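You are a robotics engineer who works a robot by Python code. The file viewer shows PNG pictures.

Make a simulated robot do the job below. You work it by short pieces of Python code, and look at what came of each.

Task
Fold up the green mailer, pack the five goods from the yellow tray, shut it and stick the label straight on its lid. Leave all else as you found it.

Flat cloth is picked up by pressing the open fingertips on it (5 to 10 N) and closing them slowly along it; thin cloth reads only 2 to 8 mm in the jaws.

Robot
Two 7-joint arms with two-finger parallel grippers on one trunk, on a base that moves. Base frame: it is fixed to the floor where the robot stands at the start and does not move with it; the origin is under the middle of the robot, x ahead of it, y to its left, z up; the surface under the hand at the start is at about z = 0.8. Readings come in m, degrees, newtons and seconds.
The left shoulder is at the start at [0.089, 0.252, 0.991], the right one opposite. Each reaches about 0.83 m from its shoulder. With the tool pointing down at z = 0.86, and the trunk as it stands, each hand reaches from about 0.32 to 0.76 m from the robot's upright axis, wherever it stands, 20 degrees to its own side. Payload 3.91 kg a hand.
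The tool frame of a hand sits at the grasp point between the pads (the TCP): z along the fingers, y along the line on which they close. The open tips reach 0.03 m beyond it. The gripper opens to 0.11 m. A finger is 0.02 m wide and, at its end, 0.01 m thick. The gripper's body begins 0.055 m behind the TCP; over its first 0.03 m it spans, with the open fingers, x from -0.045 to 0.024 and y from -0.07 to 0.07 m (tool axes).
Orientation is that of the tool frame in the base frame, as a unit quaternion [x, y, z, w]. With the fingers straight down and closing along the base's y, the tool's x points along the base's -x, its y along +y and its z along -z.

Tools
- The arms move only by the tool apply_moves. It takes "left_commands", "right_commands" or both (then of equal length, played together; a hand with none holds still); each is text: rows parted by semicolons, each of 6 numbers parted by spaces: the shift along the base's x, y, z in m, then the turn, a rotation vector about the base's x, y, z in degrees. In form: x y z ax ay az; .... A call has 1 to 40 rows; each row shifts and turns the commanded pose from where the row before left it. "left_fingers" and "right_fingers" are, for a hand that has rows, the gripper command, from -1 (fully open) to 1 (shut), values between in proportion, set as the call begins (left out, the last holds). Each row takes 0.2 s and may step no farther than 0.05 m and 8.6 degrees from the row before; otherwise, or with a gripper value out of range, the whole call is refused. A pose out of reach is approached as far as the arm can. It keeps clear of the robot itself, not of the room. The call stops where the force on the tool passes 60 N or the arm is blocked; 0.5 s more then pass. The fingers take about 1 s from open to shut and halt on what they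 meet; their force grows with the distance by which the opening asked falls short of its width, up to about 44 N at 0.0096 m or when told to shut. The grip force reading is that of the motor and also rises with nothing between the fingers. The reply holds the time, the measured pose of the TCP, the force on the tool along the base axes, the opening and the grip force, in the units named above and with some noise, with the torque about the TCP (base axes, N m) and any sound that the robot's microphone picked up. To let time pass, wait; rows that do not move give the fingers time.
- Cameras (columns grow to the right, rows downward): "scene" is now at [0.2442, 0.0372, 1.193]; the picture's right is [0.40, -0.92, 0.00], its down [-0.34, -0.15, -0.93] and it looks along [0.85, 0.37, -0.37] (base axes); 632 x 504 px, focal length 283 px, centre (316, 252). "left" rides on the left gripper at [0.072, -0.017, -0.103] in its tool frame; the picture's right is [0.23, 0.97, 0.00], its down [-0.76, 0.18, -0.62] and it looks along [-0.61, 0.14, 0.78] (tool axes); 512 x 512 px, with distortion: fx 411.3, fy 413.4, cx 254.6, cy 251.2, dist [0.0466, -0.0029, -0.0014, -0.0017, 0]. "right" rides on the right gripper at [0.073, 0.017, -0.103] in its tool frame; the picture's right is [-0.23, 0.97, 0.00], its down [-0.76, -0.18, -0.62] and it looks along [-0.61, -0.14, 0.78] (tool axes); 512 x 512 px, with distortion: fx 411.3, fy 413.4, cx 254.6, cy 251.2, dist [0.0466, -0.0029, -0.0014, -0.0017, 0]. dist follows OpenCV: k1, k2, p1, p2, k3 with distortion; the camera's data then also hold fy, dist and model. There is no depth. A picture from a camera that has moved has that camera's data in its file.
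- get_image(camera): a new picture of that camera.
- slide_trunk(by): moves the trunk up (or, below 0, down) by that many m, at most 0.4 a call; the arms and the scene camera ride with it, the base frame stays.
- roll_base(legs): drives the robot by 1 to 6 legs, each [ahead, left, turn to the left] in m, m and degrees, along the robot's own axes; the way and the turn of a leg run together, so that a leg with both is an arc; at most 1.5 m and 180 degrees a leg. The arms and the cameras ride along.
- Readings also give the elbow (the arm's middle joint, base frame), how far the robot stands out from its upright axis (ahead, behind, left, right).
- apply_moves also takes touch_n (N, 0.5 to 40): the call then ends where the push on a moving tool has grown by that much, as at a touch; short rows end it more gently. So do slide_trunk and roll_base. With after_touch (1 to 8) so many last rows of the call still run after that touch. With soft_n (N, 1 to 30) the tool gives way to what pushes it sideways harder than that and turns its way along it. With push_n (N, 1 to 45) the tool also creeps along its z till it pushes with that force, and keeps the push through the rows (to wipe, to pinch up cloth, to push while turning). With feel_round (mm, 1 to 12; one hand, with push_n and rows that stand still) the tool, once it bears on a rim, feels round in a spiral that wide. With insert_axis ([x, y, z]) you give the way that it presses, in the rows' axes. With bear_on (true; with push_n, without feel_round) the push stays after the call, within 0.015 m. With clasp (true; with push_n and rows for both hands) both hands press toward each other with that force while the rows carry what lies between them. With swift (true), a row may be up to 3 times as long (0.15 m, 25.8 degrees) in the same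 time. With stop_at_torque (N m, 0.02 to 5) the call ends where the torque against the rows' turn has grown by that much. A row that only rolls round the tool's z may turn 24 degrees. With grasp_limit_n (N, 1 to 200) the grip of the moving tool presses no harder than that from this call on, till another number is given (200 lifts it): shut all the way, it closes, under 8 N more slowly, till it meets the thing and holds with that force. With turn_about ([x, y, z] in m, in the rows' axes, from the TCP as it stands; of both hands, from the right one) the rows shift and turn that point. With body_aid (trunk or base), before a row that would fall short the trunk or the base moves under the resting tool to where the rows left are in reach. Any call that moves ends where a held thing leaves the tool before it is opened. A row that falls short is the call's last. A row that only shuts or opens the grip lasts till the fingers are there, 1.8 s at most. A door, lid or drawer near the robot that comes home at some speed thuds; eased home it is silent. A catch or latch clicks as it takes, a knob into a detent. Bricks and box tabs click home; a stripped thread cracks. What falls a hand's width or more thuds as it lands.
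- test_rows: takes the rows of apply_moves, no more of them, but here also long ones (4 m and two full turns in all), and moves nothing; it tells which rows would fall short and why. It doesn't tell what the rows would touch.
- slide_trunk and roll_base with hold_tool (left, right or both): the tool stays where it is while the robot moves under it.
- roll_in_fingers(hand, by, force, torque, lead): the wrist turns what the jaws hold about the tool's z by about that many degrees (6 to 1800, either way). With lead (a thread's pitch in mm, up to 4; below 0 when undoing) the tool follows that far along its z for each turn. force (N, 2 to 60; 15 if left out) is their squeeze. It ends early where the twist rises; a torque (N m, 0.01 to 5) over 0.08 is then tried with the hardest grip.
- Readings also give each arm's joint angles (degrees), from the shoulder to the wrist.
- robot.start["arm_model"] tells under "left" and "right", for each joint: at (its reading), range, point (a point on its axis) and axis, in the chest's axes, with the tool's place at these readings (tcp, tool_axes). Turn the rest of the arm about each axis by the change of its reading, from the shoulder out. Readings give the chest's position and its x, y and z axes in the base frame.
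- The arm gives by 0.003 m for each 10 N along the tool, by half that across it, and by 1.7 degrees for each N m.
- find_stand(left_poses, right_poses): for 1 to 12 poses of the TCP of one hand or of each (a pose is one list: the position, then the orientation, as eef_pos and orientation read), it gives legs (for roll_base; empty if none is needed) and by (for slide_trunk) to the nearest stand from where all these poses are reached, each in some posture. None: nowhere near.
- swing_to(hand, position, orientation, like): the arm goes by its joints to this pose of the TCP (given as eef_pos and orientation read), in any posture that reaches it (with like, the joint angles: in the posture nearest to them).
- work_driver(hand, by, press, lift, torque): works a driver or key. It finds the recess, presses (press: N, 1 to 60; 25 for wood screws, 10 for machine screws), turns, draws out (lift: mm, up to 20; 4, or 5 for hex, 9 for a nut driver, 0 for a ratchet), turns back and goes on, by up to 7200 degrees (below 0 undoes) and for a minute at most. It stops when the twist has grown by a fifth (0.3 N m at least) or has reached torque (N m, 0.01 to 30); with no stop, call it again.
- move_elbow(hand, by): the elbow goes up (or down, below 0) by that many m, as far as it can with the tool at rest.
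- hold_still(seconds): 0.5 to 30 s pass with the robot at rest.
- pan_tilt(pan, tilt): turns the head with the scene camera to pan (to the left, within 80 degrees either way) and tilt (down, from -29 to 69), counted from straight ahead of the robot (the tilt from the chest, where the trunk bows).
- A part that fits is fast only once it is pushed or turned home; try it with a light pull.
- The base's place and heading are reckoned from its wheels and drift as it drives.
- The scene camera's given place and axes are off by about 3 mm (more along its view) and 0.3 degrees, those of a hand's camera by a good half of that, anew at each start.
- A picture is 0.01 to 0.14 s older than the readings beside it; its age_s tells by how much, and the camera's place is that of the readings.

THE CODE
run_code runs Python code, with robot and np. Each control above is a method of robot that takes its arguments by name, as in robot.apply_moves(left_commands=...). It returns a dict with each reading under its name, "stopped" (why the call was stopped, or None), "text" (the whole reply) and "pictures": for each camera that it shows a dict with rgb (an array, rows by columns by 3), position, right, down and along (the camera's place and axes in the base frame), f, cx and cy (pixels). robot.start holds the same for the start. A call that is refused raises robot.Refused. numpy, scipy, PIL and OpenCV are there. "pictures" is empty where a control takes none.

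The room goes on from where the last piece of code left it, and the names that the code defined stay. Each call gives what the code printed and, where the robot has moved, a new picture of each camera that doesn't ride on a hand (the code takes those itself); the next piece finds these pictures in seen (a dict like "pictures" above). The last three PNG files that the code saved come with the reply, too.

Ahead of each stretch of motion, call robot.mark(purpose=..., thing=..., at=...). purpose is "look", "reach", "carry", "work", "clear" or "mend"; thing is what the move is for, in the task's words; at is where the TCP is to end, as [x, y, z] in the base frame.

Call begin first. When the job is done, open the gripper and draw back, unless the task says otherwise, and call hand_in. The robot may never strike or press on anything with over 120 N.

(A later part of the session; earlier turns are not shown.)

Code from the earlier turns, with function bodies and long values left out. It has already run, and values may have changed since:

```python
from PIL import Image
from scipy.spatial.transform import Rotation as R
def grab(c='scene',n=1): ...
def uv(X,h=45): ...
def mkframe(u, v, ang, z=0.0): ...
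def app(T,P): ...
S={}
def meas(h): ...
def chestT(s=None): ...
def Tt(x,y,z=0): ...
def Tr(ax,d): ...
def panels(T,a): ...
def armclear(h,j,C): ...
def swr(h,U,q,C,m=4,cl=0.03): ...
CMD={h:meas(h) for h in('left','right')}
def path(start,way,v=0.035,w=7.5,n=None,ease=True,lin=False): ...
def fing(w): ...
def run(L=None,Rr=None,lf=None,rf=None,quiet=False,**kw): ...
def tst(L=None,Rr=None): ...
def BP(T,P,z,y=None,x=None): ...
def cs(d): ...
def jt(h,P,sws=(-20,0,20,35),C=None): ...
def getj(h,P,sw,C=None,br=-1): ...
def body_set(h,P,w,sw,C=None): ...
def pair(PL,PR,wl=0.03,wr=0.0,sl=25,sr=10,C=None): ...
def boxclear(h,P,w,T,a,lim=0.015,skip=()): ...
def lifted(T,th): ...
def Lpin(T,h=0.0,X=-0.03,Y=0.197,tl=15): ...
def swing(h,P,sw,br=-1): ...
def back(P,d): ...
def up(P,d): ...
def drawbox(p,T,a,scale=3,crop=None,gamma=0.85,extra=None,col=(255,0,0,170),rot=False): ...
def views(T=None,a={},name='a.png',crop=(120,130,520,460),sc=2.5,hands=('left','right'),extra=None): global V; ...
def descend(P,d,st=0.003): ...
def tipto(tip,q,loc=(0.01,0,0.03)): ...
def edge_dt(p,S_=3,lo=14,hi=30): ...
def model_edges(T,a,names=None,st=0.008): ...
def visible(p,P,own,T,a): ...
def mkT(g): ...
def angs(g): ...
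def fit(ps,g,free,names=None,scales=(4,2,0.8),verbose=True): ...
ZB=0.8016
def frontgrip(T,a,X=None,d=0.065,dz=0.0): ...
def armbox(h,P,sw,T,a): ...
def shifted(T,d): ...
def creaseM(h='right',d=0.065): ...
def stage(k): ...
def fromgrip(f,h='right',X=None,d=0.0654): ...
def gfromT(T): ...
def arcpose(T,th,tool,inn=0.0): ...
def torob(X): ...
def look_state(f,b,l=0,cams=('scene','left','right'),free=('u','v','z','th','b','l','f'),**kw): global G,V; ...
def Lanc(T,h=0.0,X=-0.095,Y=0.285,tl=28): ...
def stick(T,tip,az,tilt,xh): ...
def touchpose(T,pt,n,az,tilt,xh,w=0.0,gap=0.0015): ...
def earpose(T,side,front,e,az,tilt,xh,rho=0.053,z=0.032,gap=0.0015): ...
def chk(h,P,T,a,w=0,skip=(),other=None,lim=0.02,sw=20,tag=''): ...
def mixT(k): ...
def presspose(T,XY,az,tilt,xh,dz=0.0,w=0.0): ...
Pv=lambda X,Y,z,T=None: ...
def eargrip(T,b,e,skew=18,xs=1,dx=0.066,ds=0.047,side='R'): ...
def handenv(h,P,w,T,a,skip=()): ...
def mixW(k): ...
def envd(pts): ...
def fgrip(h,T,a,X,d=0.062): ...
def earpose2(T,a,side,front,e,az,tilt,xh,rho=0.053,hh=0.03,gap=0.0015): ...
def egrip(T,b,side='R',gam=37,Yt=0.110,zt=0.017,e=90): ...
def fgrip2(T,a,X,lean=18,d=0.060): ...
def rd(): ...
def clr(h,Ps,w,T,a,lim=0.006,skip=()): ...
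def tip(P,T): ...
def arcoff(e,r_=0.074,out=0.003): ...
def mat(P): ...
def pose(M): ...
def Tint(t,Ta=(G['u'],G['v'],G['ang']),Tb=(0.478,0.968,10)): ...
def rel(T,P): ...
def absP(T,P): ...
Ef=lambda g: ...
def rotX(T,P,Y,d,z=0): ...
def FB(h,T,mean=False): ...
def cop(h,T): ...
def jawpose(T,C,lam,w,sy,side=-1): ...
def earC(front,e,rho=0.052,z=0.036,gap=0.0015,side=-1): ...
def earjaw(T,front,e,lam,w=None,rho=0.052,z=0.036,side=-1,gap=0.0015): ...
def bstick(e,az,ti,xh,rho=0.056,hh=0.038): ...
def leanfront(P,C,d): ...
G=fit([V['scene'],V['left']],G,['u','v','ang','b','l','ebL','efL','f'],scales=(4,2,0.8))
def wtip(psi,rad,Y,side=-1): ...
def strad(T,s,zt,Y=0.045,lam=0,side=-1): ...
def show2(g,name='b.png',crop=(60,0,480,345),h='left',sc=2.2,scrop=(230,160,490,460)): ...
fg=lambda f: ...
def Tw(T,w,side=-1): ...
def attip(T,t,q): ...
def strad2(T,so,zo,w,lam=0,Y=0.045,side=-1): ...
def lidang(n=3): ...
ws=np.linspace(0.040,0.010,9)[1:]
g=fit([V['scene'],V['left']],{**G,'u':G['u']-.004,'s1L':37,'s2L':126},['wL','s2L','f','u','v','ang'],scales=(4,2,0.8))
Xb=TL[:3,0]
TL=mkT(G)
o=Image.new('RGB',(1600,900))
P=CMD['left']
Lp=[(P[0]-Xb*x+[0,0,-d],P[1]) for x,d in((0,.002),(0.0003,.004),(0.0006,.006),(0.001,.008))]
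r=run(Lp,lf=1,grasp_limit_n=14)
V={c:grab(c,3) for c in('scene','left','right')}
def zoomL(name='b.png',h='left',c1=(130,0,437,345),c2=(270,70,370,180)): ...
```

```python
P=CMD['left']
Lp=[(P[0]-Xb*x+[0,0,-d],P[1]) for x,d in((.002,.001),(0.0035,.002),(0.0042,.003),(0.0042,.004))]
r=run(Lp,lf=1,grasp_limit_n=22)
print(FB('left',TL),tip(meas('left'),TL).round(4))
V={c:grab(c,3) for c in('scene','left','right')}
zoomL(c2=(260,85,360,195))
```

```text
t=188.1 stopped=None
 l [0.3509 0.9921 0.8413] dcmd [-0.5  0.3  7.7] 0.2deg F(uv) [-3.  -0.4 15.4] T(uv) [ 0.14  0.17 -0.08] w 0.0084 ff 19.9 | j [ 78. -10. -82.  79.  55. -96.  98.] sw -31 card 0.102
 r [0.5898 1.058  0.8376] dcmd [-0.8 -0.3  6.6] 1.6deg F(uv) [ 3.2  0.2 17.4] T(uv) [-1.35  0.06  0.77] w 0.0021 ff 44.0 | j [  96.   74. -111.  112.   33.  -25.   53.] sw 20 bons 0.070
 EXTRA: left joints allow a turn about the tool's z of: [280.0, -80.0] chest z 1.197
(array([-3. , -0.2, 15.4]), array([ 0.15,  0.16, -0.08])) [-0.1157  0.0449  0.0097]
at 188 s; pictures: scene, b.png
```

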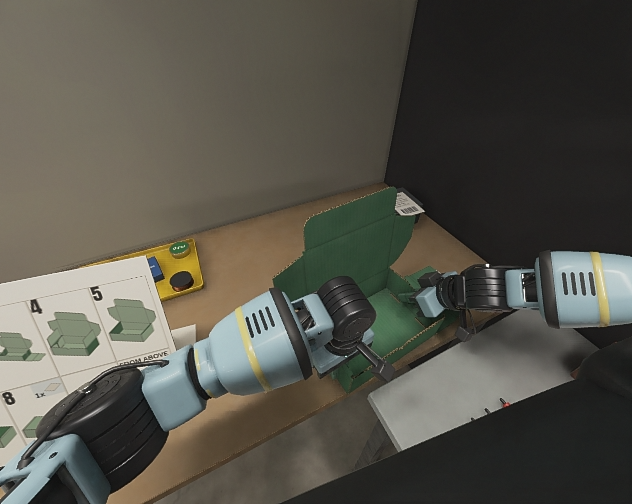

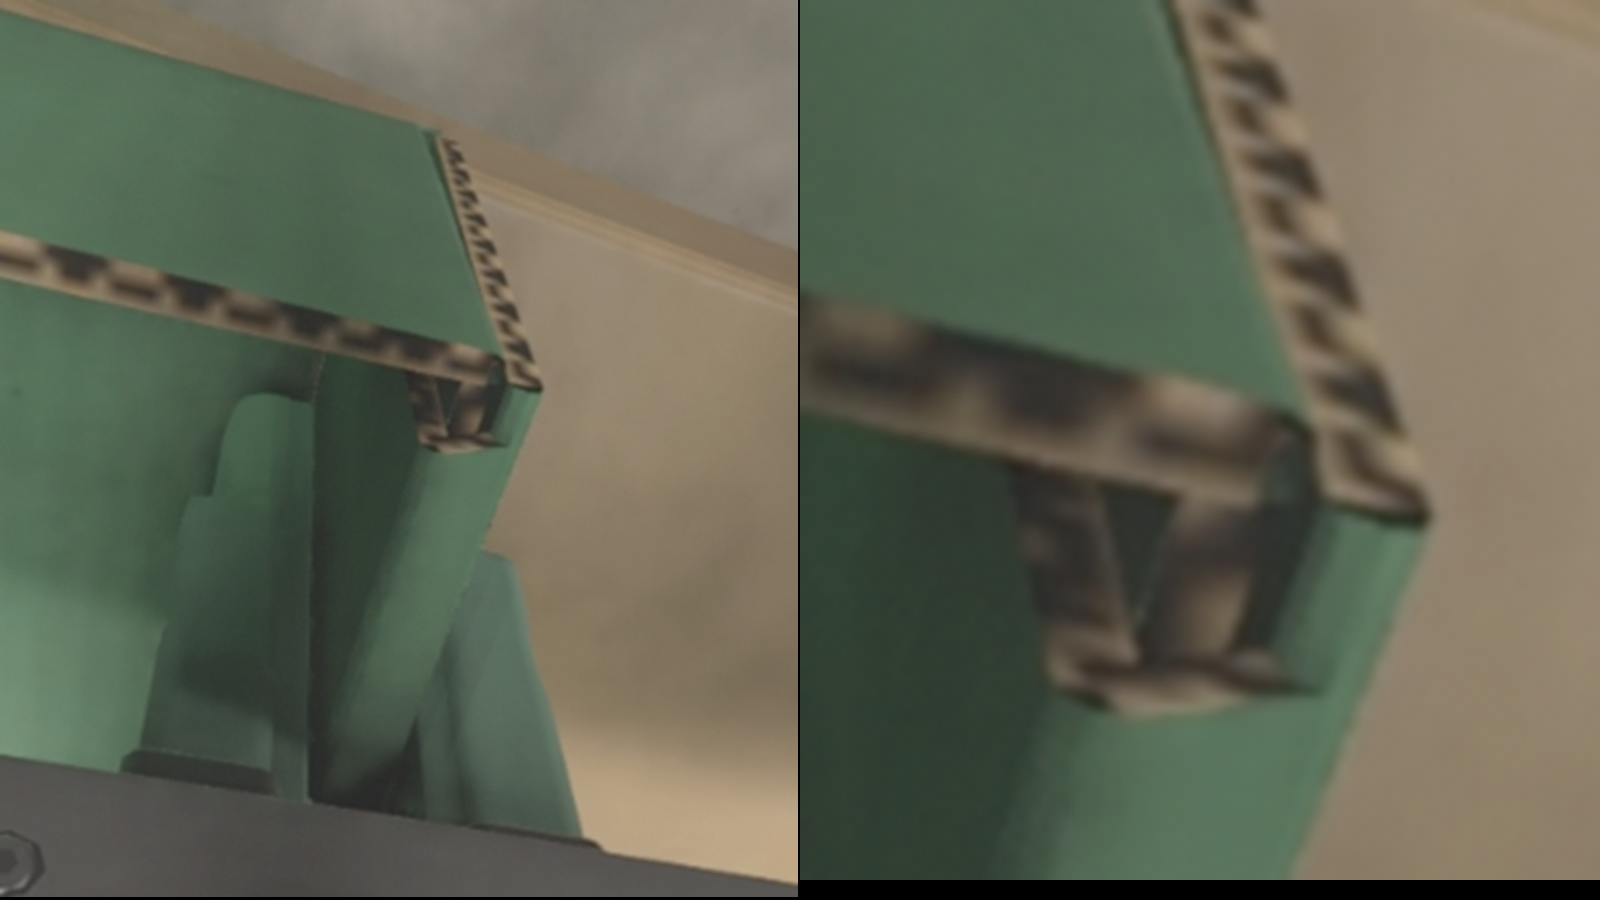

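```python
P=CMD['left']
Lp=[(P[0]-Xb*0.0005+[0,0,-d],P[1]) for d in(.003,.006,.009,.011)]
r=run(Lp)
print(FB('left',TL),tip(meas('left'),TL).round(4));print(r['text'][-600:])
V={c:grab(c,3) for c in('scene','left','right')}
zoomL(c2=(260,85,360,195))
```

```text
t=189.3 stopped=None
 l [0.3512 0.9904 0.8354] dcmd [ 0.3 -1.4 12.8] 0.4deg F(uv) [-5.2 -0.1 27.2] T(uv) [-0.01  0.17 -0.09] w 0.0088 ff 21.8 | j [ 77. -10. -82.  78.  54. -95.  97.] sw -31 card 0.103
 r [0.5897 1.0581 0.8375] dcmd [-0.9 -0.3  6.5] 1.6deg F(uv) [ 2.6  0.5 17.9] T(uv) [-1.43  0.07  0.76] w 0.0021 ff 44.1 | j [  96.   74. -111.  112.   34.  -25.   53.] sw 20 bons 0.070
 EXTRA: left joints allow a turn about the tool's z of: [270.0, -90.0] chest z 1.197
(array([-5.2,  0.3, 27.2]), array([-0.  ,  0.17, -0.09])) [-0.1154  0.0433  0.0038]
7, 0.306]
right_contact_force: [2.2, -1.5, 17.9]
right_ft_torque: [-0.96, 1.06, 0.76]
right_gripper_width: 0.0021
right_finger_force: 44.1
right_joint angles: [95.5, 74.0, -110.9, 111.9, 33.5, -25.4, 53.0]
right_elbow: [1.0256, -0.02, 1.1471]
left joints allow a turn about the tool's z of: [270.0, -90.0]
trunk travel left (down, up): [-0.447, 0.067]
robot x, y, heading: [0.5662, 0.3404, 35.9]
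stands out: [0.508, 0.28, 0.317, 0.634]
chest position: [0.5888, 0.3588, 1.1973]
chest axes: [[0.7567, 0.5478, -0.3568], [-0.5867, 0.8098, -0.0012], [0.2882, 0.2103, 0.9342]]
head pan, tilt: [-18.1, 44.1]
at 189 s; pictures: scene, b.png
```

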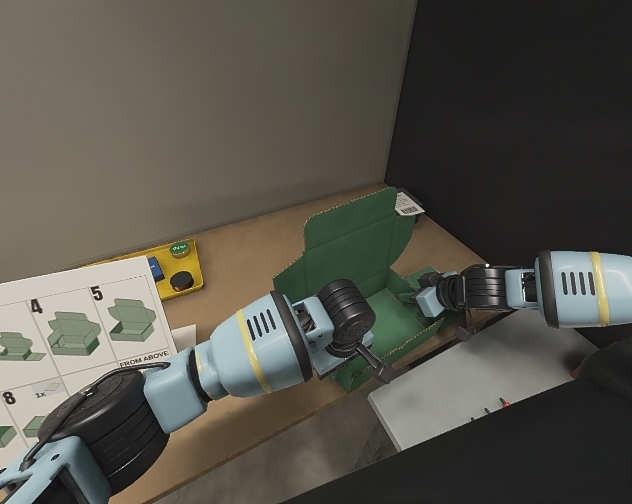

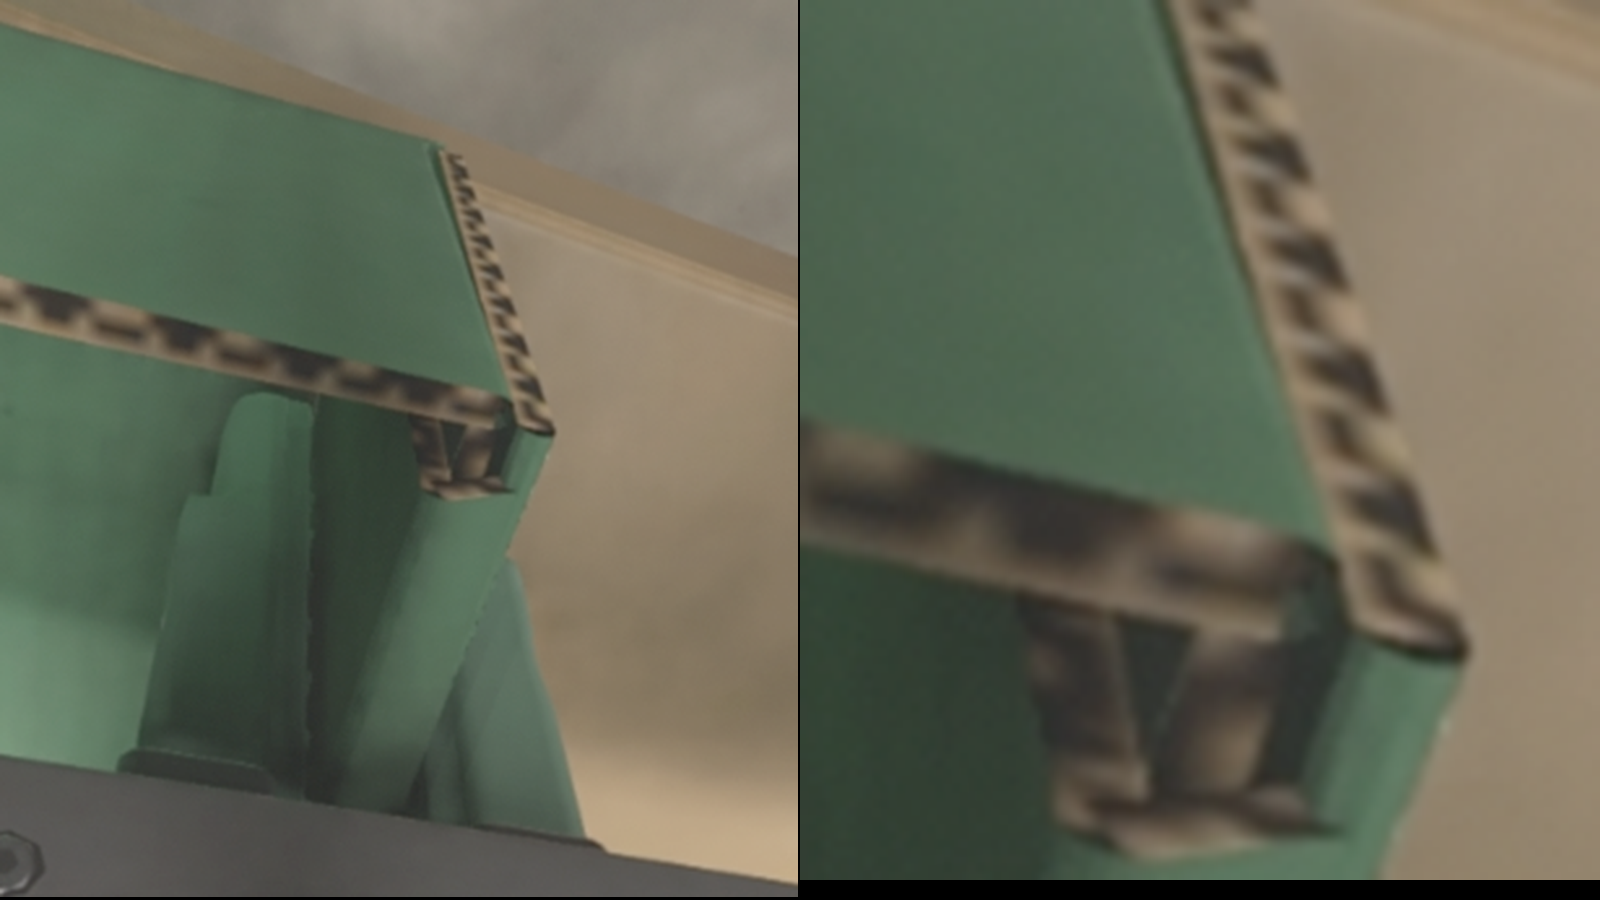

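```python
p=grab('scene',4)
ex=[]
for h in('left','right'):
    pp,q=meas(h)
    ex.append(q.apply([[-.045,-.02,-.055],[-.045,.02,-.055],[-.045,.02,-.085],[-.045,-.02,-.085]])+pp)
    ex.append(q.apply([[.024,-.062,-.055],[.024,.062,-.055],[-.02,.062,-.055],[-.02,-.062,-.055]])+pp)
o=Image.new('RGB',(1600,800));o.paste(drawbox(p,None,{},8,(385,250,485,350),extra=ex,gamma=0.7),(0,0));o.paste(drawbox(p,None,{},8,(300,290,400,390),extra=ex,gamma=0.7),(800,0));o.save('b.png')
Pm=meas('left');pm=rel(TL,Pm)[0]
for d in(-18,-24,27):
    P=rotX(TL,Pm,pm[1],d,pm[2]+0.003);chk('left',P,TL,angs(G),0.009,sw=-30,lim=0.01,skip=('wL','iL','sL','efL','ebL'),tag=str(d));print(armbox('left',P,-30,TL,angs(G)))
```

```text
-18 [0.351 0.99  0.836] ....######|#|###....... [ 73. -92.  89.] None ['fp-base 2', 'fm-base 2', 'body-ebL 6', 'body-wL 1', 'body-sL 1', 'body-iL 0', 'fp-wood 4', 'fm-wood 4']
('dL', np.float64(0.019), ('card', np.float64(0.093)))
-24 [0.351 0.989 0.836] ....######|#|###....... [ 79. -92.  85.] None ['fp-base 3', 'fm-base 3', 'wrist-lid 1', 'body-ebL 1', 'wrist-dL 0', 'body-wL 1', 'body-sL 1', 'body-iL 0', 'fp-wood 4', 'fm-wood 4']
('dL', np.float64(0.0), ('card', np.float64(0.087)))
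27 [0.351 0.992 0.836] ...#######|#|#......... [  28. -103.  107.] None ['fp-base 3', 'fm-base 3', 'body-front 3', 'body-efL 3', 'body-wL 1', 'body-sL 2', 'body-iL 1', 'fp-wood 4', 'fm-wood 4']
('iL', np.float64(0.078), ('card', np.float64(0.108)))
at 189 s; pictures: b.png
```

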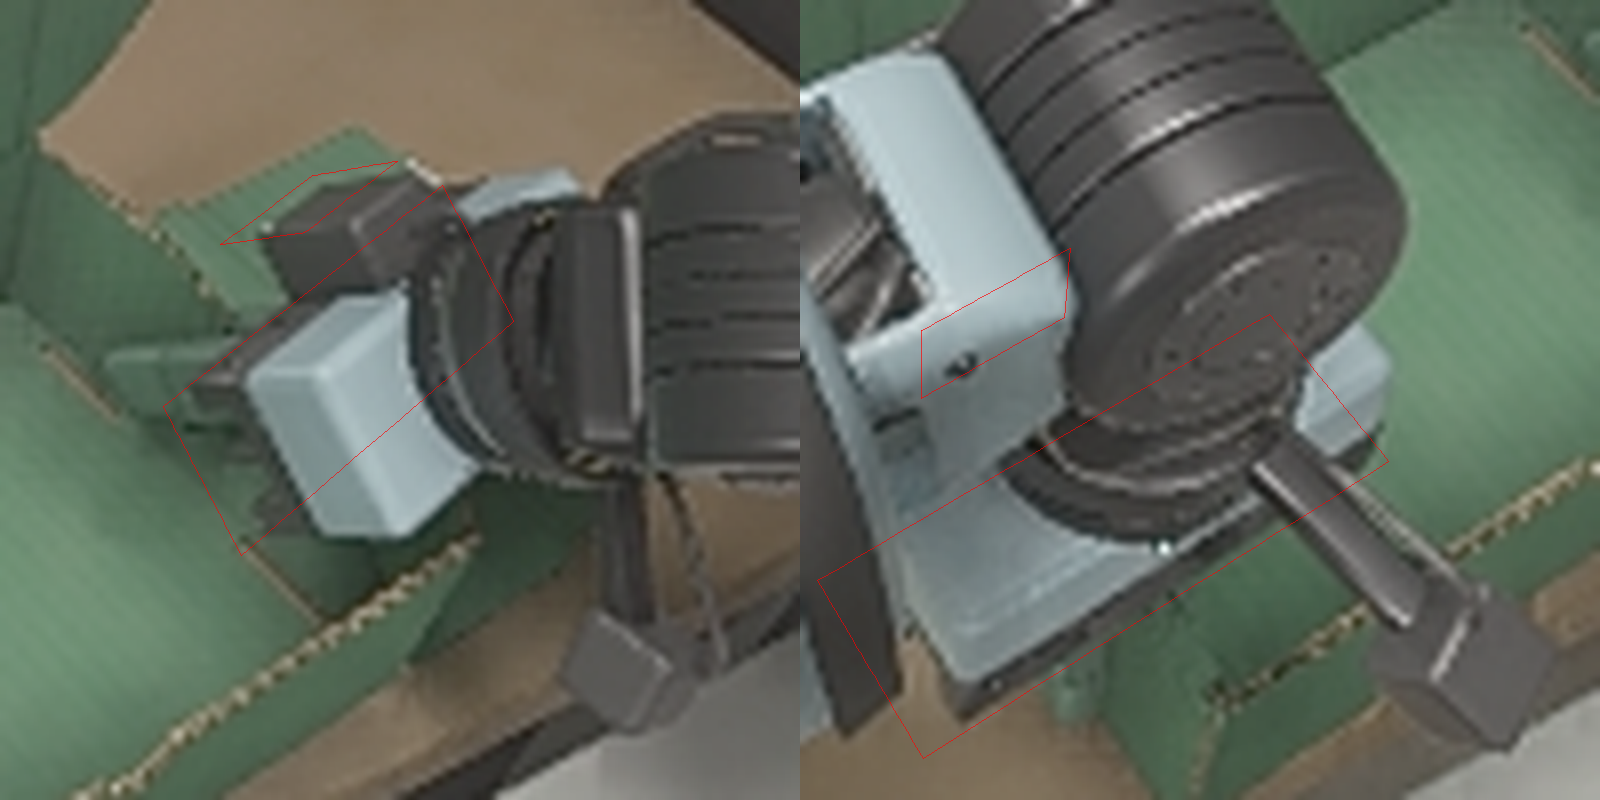

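```python
def leanY(T,s,Y,z,gam,side=-1):
    c,sn=cs(gam);return BP(T,[side*s,Y,z],[0,-sn,-c],x=[0,-c,sn])
s0=-rel(TL,meas('left'))[0][0]+0.0008;print(s0,rel(TL,CMD['left'])[0])
Lp=[leanY(TL,s0,.0435,z,gm) for z,gm in((.030,0),(.0345,4),(.036,10),(.037,16),(.037,21),(.034,23.5),(.031,25),(.028,26))]
print(tst(Lp))
robot.mark(purpose='work',thing='tabs of the left inner wall',at=[float(x) for x in Lp[-1][0]])
r=run(Lp,lf=1,grasp_limit_n=9)
print(FB('left',TL),tip(meas('left'),TL).round(4))
V={c:grab(c,3) for c in('scene','left','right')}
zoomL(c2=(260,10,360,120))
```

```text
0.11625271937013412 [-0.1157  0.0446  0.021 ]
every row is in reach
t=191.1 stopped=None
 l [0.3505 0.993  0.8393] dcmd [0.1 2.3 9.7] 3.4deg F(uv) [-5.8 -3.5 17. ] T(uv) [1.89 0.28 0.11] w 0.0094 ff 9.7 | j [ 75. -11. -72.  64.  70. -98.  84.] sw -40 card 0.091
 r [0.589  1.0575 0.8375] dcmd [-1.6 -0.8  6.5] 1.2deg F(uv) [-1.6 -1.   7.6] T(uv) [0.23 0.18 0.2 ] w 0.0021 ff 44.0 | j [  93.   74. -109.  112.   29.  -25.   57.] sw 20 bons 0.067
 EXTRA: left joints allow a turn about the tool's z of: [250.0, -90.0] chest z 1.197
(array([-6. , -3.1, 17. ]), array([1.9 , 0.13, 0.11])) [-0.116   0.0343  0.01  ]
at 191 s; pictures: scene, b.png
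```

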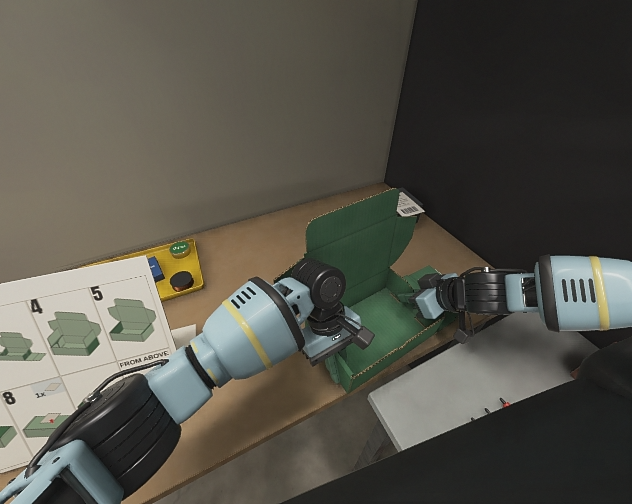

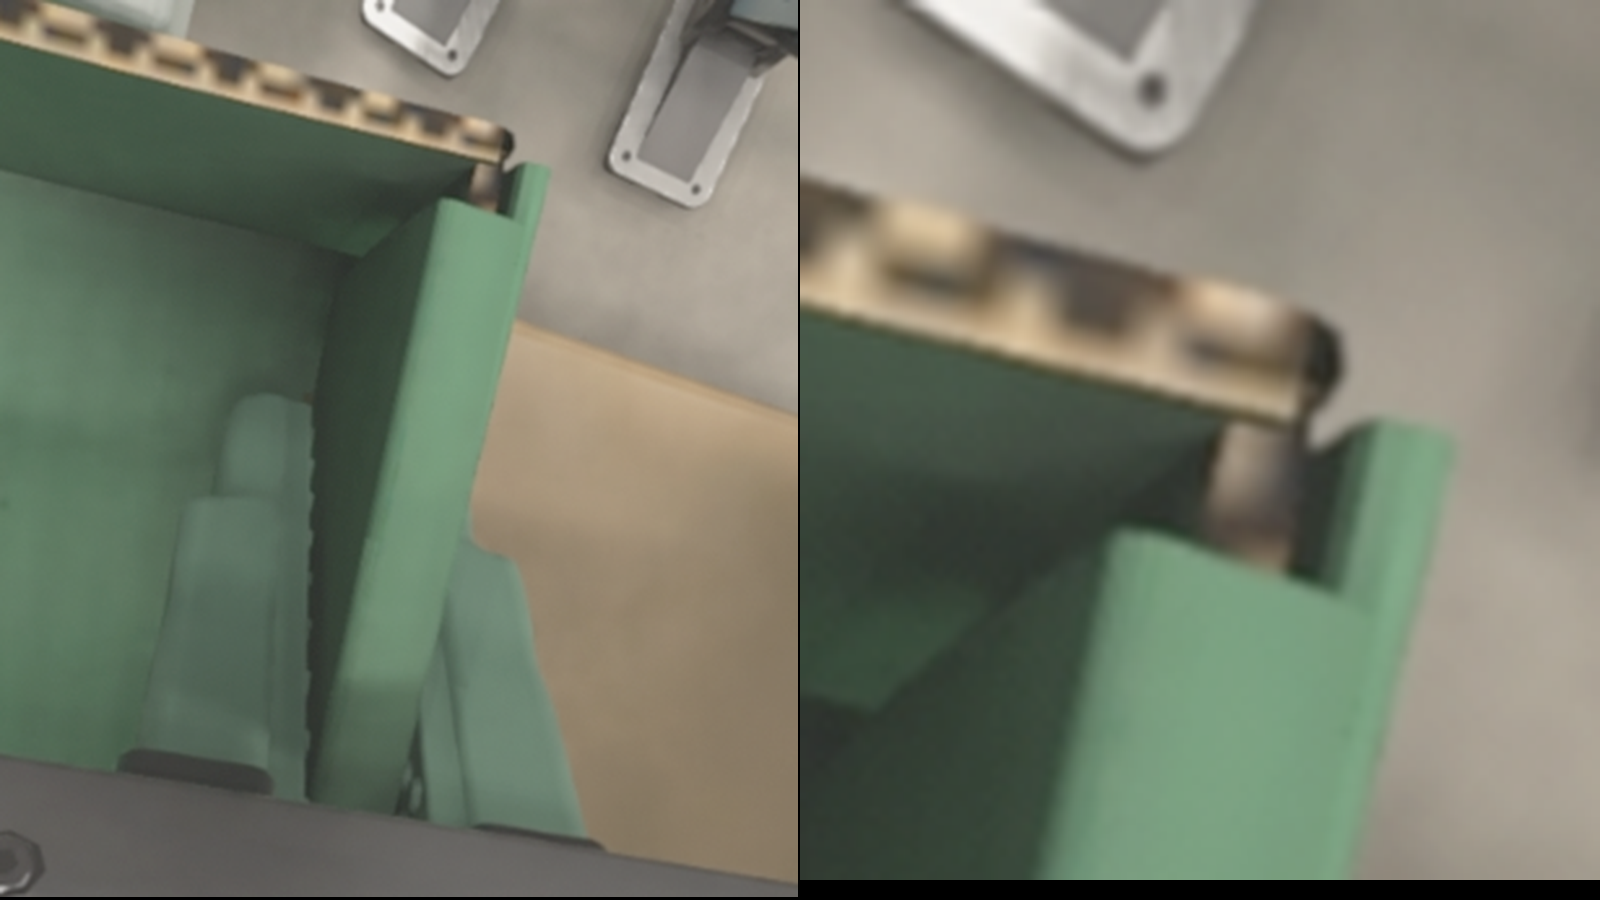

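```python
Lp=[leanY(TL,s0+.001,.0445,z,gm) for z,gm in((.026,26.7),(.024,27.4),(.0225,28))]
r=run(Lp,lf=1,grasp_limit_n=12)
print(FB('left',TL),tip(meas('left'),TL).round(4),rel(TL,meas('left'))[0])
print([k for k in r.keys() if k not in S or 'sound' in k.lower()]);print(r['text'][:200])
V={c:grab(c,3) for c in('scene','left','right')}
zoomL(c2=(215,80,315,190))
```

```text
t=192.6 stopped=None
 l [0.3505 0.9924 0.8388] dcmd [ 1.2  0.8 14.7] 4.3deg F(uv) [-5.  -8.7 32. ] T(uv) [ 2.42  0.44 -0.08] w 0.0093 ff 11.0 | j [ 75. -12. -71.  63.  71. -98.  83.] sw -40 card 0.089
 r [0.5889 1.0575 0.8375] dcmd [-1.7 -0.9  6.5] 1.2deg F(uv) [-2.4  1.   7. ] T(uv) [0.18 0.18 0.17] w 0.0021 ff 43.9 | j [  93.   74. -109.  112.   28.  -25.   57.] sw 20 bons 0.068
 EXTRA: left joints allow a turn about the tool's z of: [250.0, -90.0] | heard: click, click chest z 1.196
(array([-5.7, -8.3, 32. ]), array([ 2.44,  0.26, -0.08])) [-0.1159  0.0331  0.0097] [-0.116   0.0452  0.0372]
['text', 'pictures']
t: 192.6
left_eef_pos: [0.9496, 0.4539, 0.8388]
left_orientation: [-0.406, 0.89, -0.088, -0.186]
left_contact_force: [-9.7, -2.6, 32.0]
left_ft_torque: [2.02, -1.4, -0.08]
left_gripper_width: 0.0093
l
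at 193 s; pictures: scene, b.png
```

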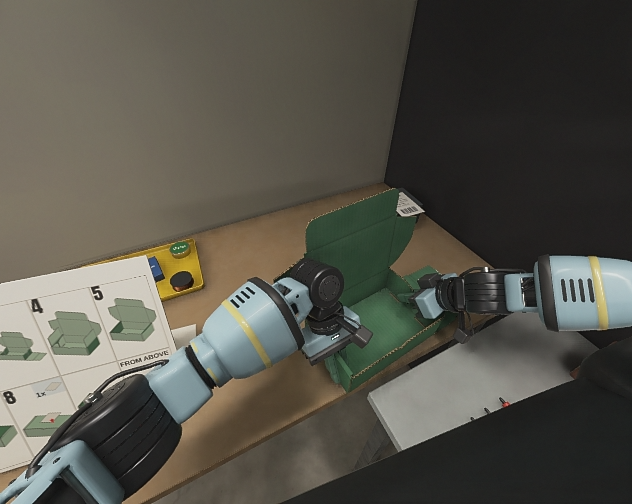

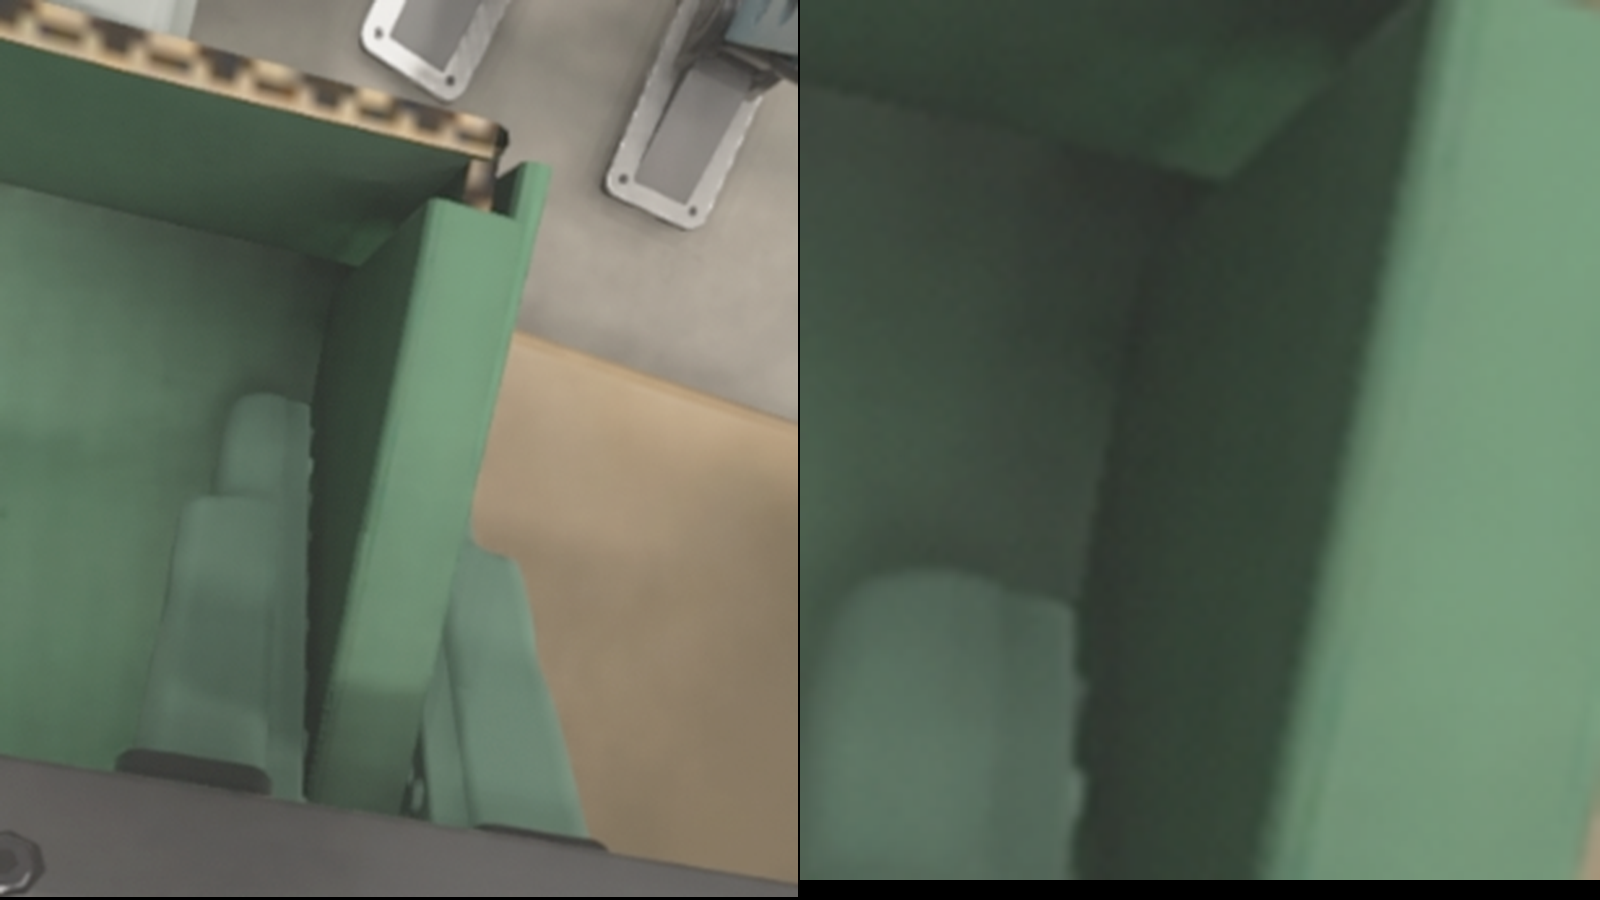

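```python
G.update(wL=90,s1L=88,s2L=92,efL=90,ebL=90,f=87,b=86)
g=fit([V['scene'],V['left']],G,['u','v','ang','f','b'],scales=(3,1.5,0.8))
G.update({k:g[k] for k in('u','v','ang')});TL=mkT(G);A=angs(G)
GL=mat(rel(TL,meas('left')));print(GL[:3,3])
def hq(T,tp,lam,gam,side=1):
    """tip centre tp; hand leans outward by lam and to the front by gam; closing axis in the XZ plane, camera to the front"""
    Rm=R.from_euler('y',side*lam,degrees=True)*R.from_euler('x',gam,degrees=True);z=Rm.apply([0,0,-1]);return BP(T,np.array(tp)-0.03*z,z,x=Rm.apply([0,-1,0]))
for T3p in((0.36,0.985,-8),(0.385,0.985,-8)):
    T3=mkframe(*T3p,ZB);PL=pose(T3@GL);print('==',T3p)
    chk('left',PL,T3,A,0.009,sw=-30,lim=0.0,tag='L');print('   ',armbox('left',PL,-30,T3,A),armbox('left',PL,0,T3,A))
    for e,az in((48,-15),(110,5),(172,22)): chk('right',earpose2(T3,A,'R',True,e,az,30,[.6,-.5,-.5],hh=.036),T3,{**A,'efR':e,'ebR':68},0,skip=('efR',),other=PL,sw=19,lim=0.012,tag='ef%d'%e)
    for x in((68,-25,39,[.7,-.35,-.6],.054,.042),(120,-52,38,[.38,-.72,-.6],.054,.047),(174,-73,39,[.1,-.8,-.55],.056,.047)):
        chk('right',earpose2(T3,A,'R',False,*x),T3,{**A,'efR':86,'ebR':x[0]},0,skip=('ebR',),other=PL,sw=19,lim=0.012,tag='eb%d'%x[0])
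    for tp,lam,gam in(((.285,.09,.012),45,15),(wtip(50,.128,.09,1),40,20),(wtip(100,.119,.095,1),12,26),((.1175,.10,.012),0,28)):
        P=hq(T3,tp,lam,gam);chk('right',P,T3,{**A,'efR':86,'ebR':88},0,other=PL,sw=19,lim=0.0,tag='w');print('       ',armbox('right',P,19,T3,A)[2])
```

```text
{'u': 0.4706, 'v': 0.9588, 'ang': 4.0, 'f': 88.3, 'b': 87.6} med 1.2 inl 0.43 513
[-0.1174  0.0418  0.0372]
== (0.36, 0.985, -8)
L [0.25  1.043 0.839] ......cccc|c|#####..... [  77. -101.   68.] None []
    ('dL', np.float64(-0.001), ('card', np.float64(0.023))) ('dL', np.float64(-0.001), ('card', np.float64(0.026)))
ef48 [0.539 0.986 0.865] ....k###bb|#|##XXXXX... [104. -41. -32.] 0.205 []
ef110 [0.493 1.02  0.866] ....k#####|#|###XXX.... [114. -48. -33.] 0.153 []
ef172 [0.444 0.998 0.865] .....#####|#|###XX..... [113. -51. -27.] 0.116 ['fp-front 7']
eb68 [0.541 1.069 0.87 ] ..kkk###b#|#|###XXX.... [119. -33. -56.] 0.196 []
eb120 [0.485 1.062 0.876] kkkkkk##b#|#|###XX..... [ 49. -28.  45.] 0.121 []
eb174 [0.446 1.102 0.873] kkkkkk####|#|###X...... [ 28. -46.  89.] 0.072 ['cam-front 11', 'fp-back 8', 'fm-back 6']
w [0.674 1.024 0.834] ...#bbbbbb|b|bbb#XXXXX. [144. -54. -25.] 0.337 []
        ('bons', np.float64(0.005))
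w [0.59  1.033 0.921] ...k###bb#|#|##XXXXX... [130. -35.   1.] 0.249 []
        ('wall', np.float64(0.069))
w [0.476 1.051 0.945] ....k#####|#|##XXX..... [ 60. -48.  80.] 0.122 []
        ('wall', np.float64(0.098))
w [0.488 1.054 0.84 ] kkkkkk####|#|###X...... [ 37. -56.  88.] 0.111 []
        ('wall', np.float64(0.116))
== (0.385, 0.985, -8)
L [0.275 1.043 0.839] ......####|#|#####..... [  77. -100.   68.] None []
    ('dL', np.float64(-0.001), ('card', np.float64(0.038))) ('dL', np.float64(-0.001), ('card', np.float64(0.04)))
ef48 [0.564 0.986 0.865] ....k###bb|#|##XXXXX... [108. -43. -38.] 0.205 []
ef110 [0.518 1.02  0.866] .....#####|#|###XXX.... [116. -50. -38.] 0.153 []
ef172 [0.469 0.998 0.865] .....#####|#|###XX..... [115. -54. -32.] 0.116 ['fp-front 7']
eb68 [0.566 1.069 0.87 ] ..kk####b#|#|###XXXX... [124. -36. -63.] 0.196 []
eb120 [0.51  1.062 0.876] kkkkk###b#|#|###XXX.... [ 56. -27.  36.] 0.121 []
eb174 [0.471 1.102 0.873] kkkkkk####|#|###X...... [ 30. -43.  85.] 0.072 ['cam-front 11', 'fp-back 8', 'fm-back 6']
w [0.699 1.024 0.834] ...wwbbbbb|b|bbww.wwwww [145. -59. -28.] 0.337 []
        ('bons', np.float64(0.001))
w [0.615 1.033 0.921] ...k###bb#|#|##XXXXXX.. [134. -39.  -4.] 0.249 []
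        ('wall', np.float64(0.069))
w [0.501 1.051 0.945] ...kk#####|#|##XXX..... [ 62. -46.  74.] 0.122 []
        ('wall', np.float64(0.09))
w [0.513 1.054 0.84 ] kkkkkk####|#|###XX..... [ 38. -54.  83.] 0.111 []
        ('wall', np.float64(0.105))
at 193 s; pictures: none, as the robot has not moved
```

```python
def rollT(T,d): return T@Tt(-.1225,0,-.0015)@Tr('y',-d)@Tt(.1225,0,.0015)
GLv=mat(rel(TL,strad(TL,.1175,.012,Y=.045)))
for T3p in((0.35,0.985,-8),(0.35,0.975,0),(0.37,0.98,4),(0.37,1.01,0),(0.39,1.01,4),(0.39,1.03,-4)):
    T3=mkframe(*T3p,ZB);PL=pose(rollT(T3,8)@GLv);print('==',T3p,armbox('left',PL,-30,T3,A)[2],handenv('left',PL,.01,T3,A,skip=tuple(panels(T3,A))),swr('left',uv(PL[0]),PL[1],chestT()))
    for lam,gam in((38,0),(45,0),(40,12)):
        P=hq(T3,(.283,.10,.018),lam,gam);j=getj('right',P,19);print('   ',lam,gam,armclear('right',j,chestT()),j[4:].round(0),swr('right',uv(P[0]),P[1],chestT()))
```

```text
== (0.35, 0.985, -8) ('card', np.float64(0.055)) (0.07, 'body-card') ....######|#|#####.....
    38 0 ('wall', np.float64(0.052)) [135. -67. -16.] ....###bbb|#|####XXXX..
    45 0 ('wall', np.float64(0.032)) [142. -72. -22.] ....###bbb|b|####.XXX..
    40 12 ('bons', np.float64(0.03)) [137. -53. -18.] ...##bbbbb|b|b###XXXX..
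== (0.35, 0.975, 0) ('card', np.float64(0.072)) (0.07, 'body-card') ....######|#|#####.....
    38 0 ('wall', np.float64(0.061)) [136. -74. -23.] ....######|#|####..X...
    45 0 ('wall', np.float64(0.041)) [142. -81. -29.] .....#####|#|#####.....
    40 12 ('wall', np.float64(0.059)) [140. -60. -24.] ...#####bb|#|####XXXX..
== (0.37, 0.98, 4) ('card', np.float64(0.073)) (0.087, 'body-card') ....######|#|#####.....
    38 0 ('wall', np.float64(0.049)) [137. -83. -31.] ....######|#|#####.....
    45 0 ('wall', np.float64(0.029)) [142. -95. -39.] ...#######|#|#wwww.....
    40 12 ('wall', np.float64(0.043)) [142. -68. -30.] ...#######|#|####...X..
== (0.37, 1.01, 0) ('card', np.float64(0.052)) (0.075, 'body-card') ....######|#|#####.....
    38 0 ('wall', np.float64(0.041)) [138. -83. -29.] ...#######|#|#####.....
Traceback (most recent call last):
  File "code138", line 6, in <module>
    P=hq(T3,(.283,.10,.018),lam,gam);j=getj('right',P,19);print('   ',lam,gam,armclear('right',j,chestT()),j[4:].round(0),swr('right',uv(P[0]),P[1],chestT()))
                                                                              ~~~~~~~~^^^^^^^^^^^^^^^^^^^^
  File "code16", line 57, in armclear
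    c,rr=arm_caps(h,j,C);d={k:(v-rr).min() for k,v in envd(c).items()};k=min(d,key=d.get);return k,round(d[k],3)
         ~~~~~~~~^^^^^^^
  File "code16", line 45, in arm_caps
    p_,r_,P,X=fk(h,j,C);e=P[3];w=P[5];s=P[1]
              ~~^^^^^^^
  File "code15", line 12, in fk
    Ri=rod(A['ax'][i],np.radians(j[i]-A['at'][i]));t=t+Rm@(A['pt'][i]-Ri@A['pt'][i]);Rm=Rm@Ri
                                 ~^^^
TypeError: 'NoneType' object is not subscriptable
at 193 s; pictures: none, as the robot has not moved
```

```python
Lp=[leanY(TL,.1175,y,z,gm) for y,z,gm in((.043,.036,22),(.046,.042,16),(.051,.044,9),(.056,.044,3),(.058,.044,0))]
P=CMD['right'];Rp=[up(P,.003),up(rotX(TL,P,.093,-0.8,.037),.006)]
robot.mark(purpose='reach',thing='left side wall of the green mailer',at=[float(x) for x in Lp[-1][0]])
r=run(Lp,Rp,lf=fing(0.03))
print(FB('left',TL),FB('right',TL),tip(meas('left'),TL).round(4))
V={c:grab(c,3) for c in('scene','left','right')}
g=fit([V['scene'],V['left']],G,['u','v','ang','f','b'],scales=(3,1.5,0.8))
show2(g,crop=(0,0,480,345),sc=2.0)
```

```text
t=194.5 stopped=None
 l [0.3481 1.0104 0.848 ] dcmd [-1.2  1.8  2.4] 0.3deg F(uv) [ 0.7 -0.4 -0.2] T(uv) [0.03 0.01 0.  ] w 0.0307 ff 0.0 | j [ 79.  -9. -80.  78.  56. -96.  95.] sw -31 card 0.100
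 r [0.5909 1.0588 0.8372] dcmd [0.3 0.5 0.2] 0.7deg F(uv) [-0.3 -0.1  0.8] T(uv) [-0.13  0.13  0.02] w 0.0021 ff 43.6 | j [  95.   74. -110.  112.   32.  -26.   55.] sw 20 bons 0.069
 EXTRA: left joints allow a turn about the tool's z of: [270.0, -90.0] | right joints allow a turn about the tool's z of: [130.0, -250.0] chest z 1.197
(array([ 0.7, -0.5, -0.2]), array([0.03, 0.01, 0.  ])) (array([-0.3, -0.1,  0.8]), array([-0.12,  0.14,  0.02])) [-0.1186  0.0598  0.0164]
{'u': 0.4701, 'v': 0.9595, 'ang': 3.5, 'f': 87.0, 'b': 86.3} med 1.48 inl 0.4 483
at 195 s; pictures: scene, b.png
```

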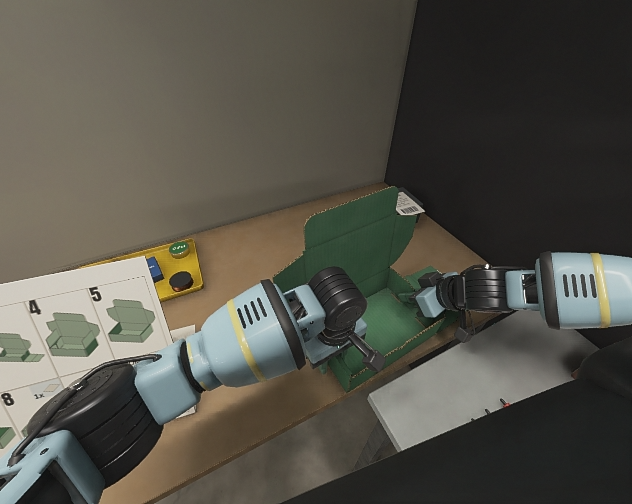

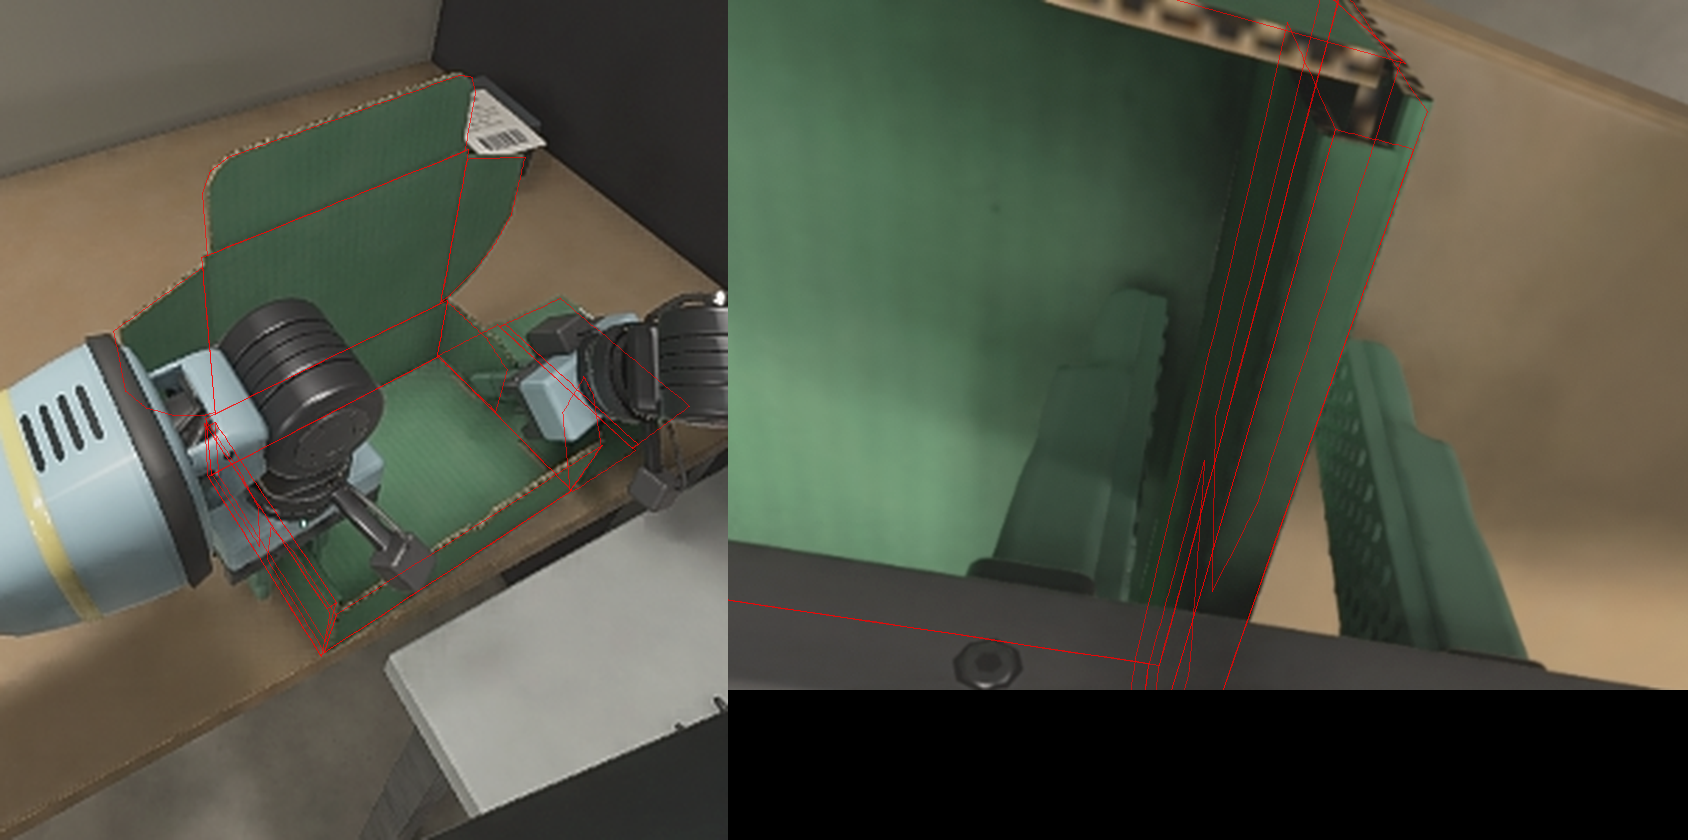

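```python
G.update({k:g[k] for k in('u','v','ang','f','b')},efR=48,ebR=72);TL=mkT(G);A=angs(G)
def hqtouch(T,pt,n,lam,gam,side=1,gap=0.0015):
    P=hq(T,pt,lam,gam,side);Rl=T[:3,:3].T@P[1].as_matrix();n=np.array(n,float)
    cor=np.array([[sx*.0095,sy*.008,0] for sx in(1,-1) for sy in(1,-1)])@Rl.T
    return hq(T,np.array(pt)+n*(gap-(cor@n).min()),lam,gam,side)
def earhq(T,a,front,e,lam,gam,rho=0.054,hh=0.042,gap=0.0015):
    n='efR' if front else 'ebR';E=np.linalg.inv(T)@panels(T,{**a,n:e})[n][0]
    return hqtouch(T,app(E,[rho,-hh if front else hh,0]),-E[:3,2],lam,gam,1,gap)
P=CMD['left'];Lc=(P[0]+TL[:3,0]*0.0003,P[1])
robot.mark(purpose='clear',thing='back right ear of the green mailer',at=[float(x) for x in back(CMD['right'],0.07)[0]])
Rr1=path(CMD['right'],[up(back(CMD['right'],0.03),0.004),hq(TL,(.130,.068,.082),5,28)],n=5)
c=clr('right',Rr1[1:],0.018,TL,{**A,'ebR':88},0.005,skip=('ebR',));print(c)
r=run([Lc],[CMD['right']]+Rr1,lf=1,rf=fing(0.018),grasp_limit_n=40)
V={c:grab(c,2) for c in('scene','left','right')}
g=fit([V['scene'],V['left']],G,['u','v','ang','f','b','efR','ebR'],scales=(5,3,1.5,0.8))
views(mkT(g),angs(g),'a.png')
```

```text
[]
t=197.4 stopped=None
 l [0.3489 1.0105 0.8465] dcmd [-0.7  1.9  0.9] 0.3deg F(uv) [-0.1 -0.5 -0.3] T(uv) [-0.03  0.06 -0.05] w 0.0089 ff 44.1 | j [ 79.  -9. -80.  78.  56. -96.  95.] sw -31 card 0.100
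 r [0.6019 1.0233 0.9103] dcmd [3.  2.  0.3] 0.5deg F(uv) [-0.   0.8  1.3] T(uv) [ 0.01 -0.04  0.  ] w 0.0179 ff 0.1 | j [ 107.   82. -107.  120.   67.  -46.   35.] sw 11 wall 0.067
 EXTRA: left joints allow a turn about the tool's z of: [270.0, -90.0] | right joints allow a turn about the tool's z of: [130.0, -210.0] chest z 1.197
{'u': 0.4664, 'v': 0.958, 'ang': 3.3, 'f': 87.3, 'b': 85.3, 'efR': 49.4, 'ebR': 68.9} med 1.71 inl 0.42 574
at 197 s; pictures: scene, a.png
```

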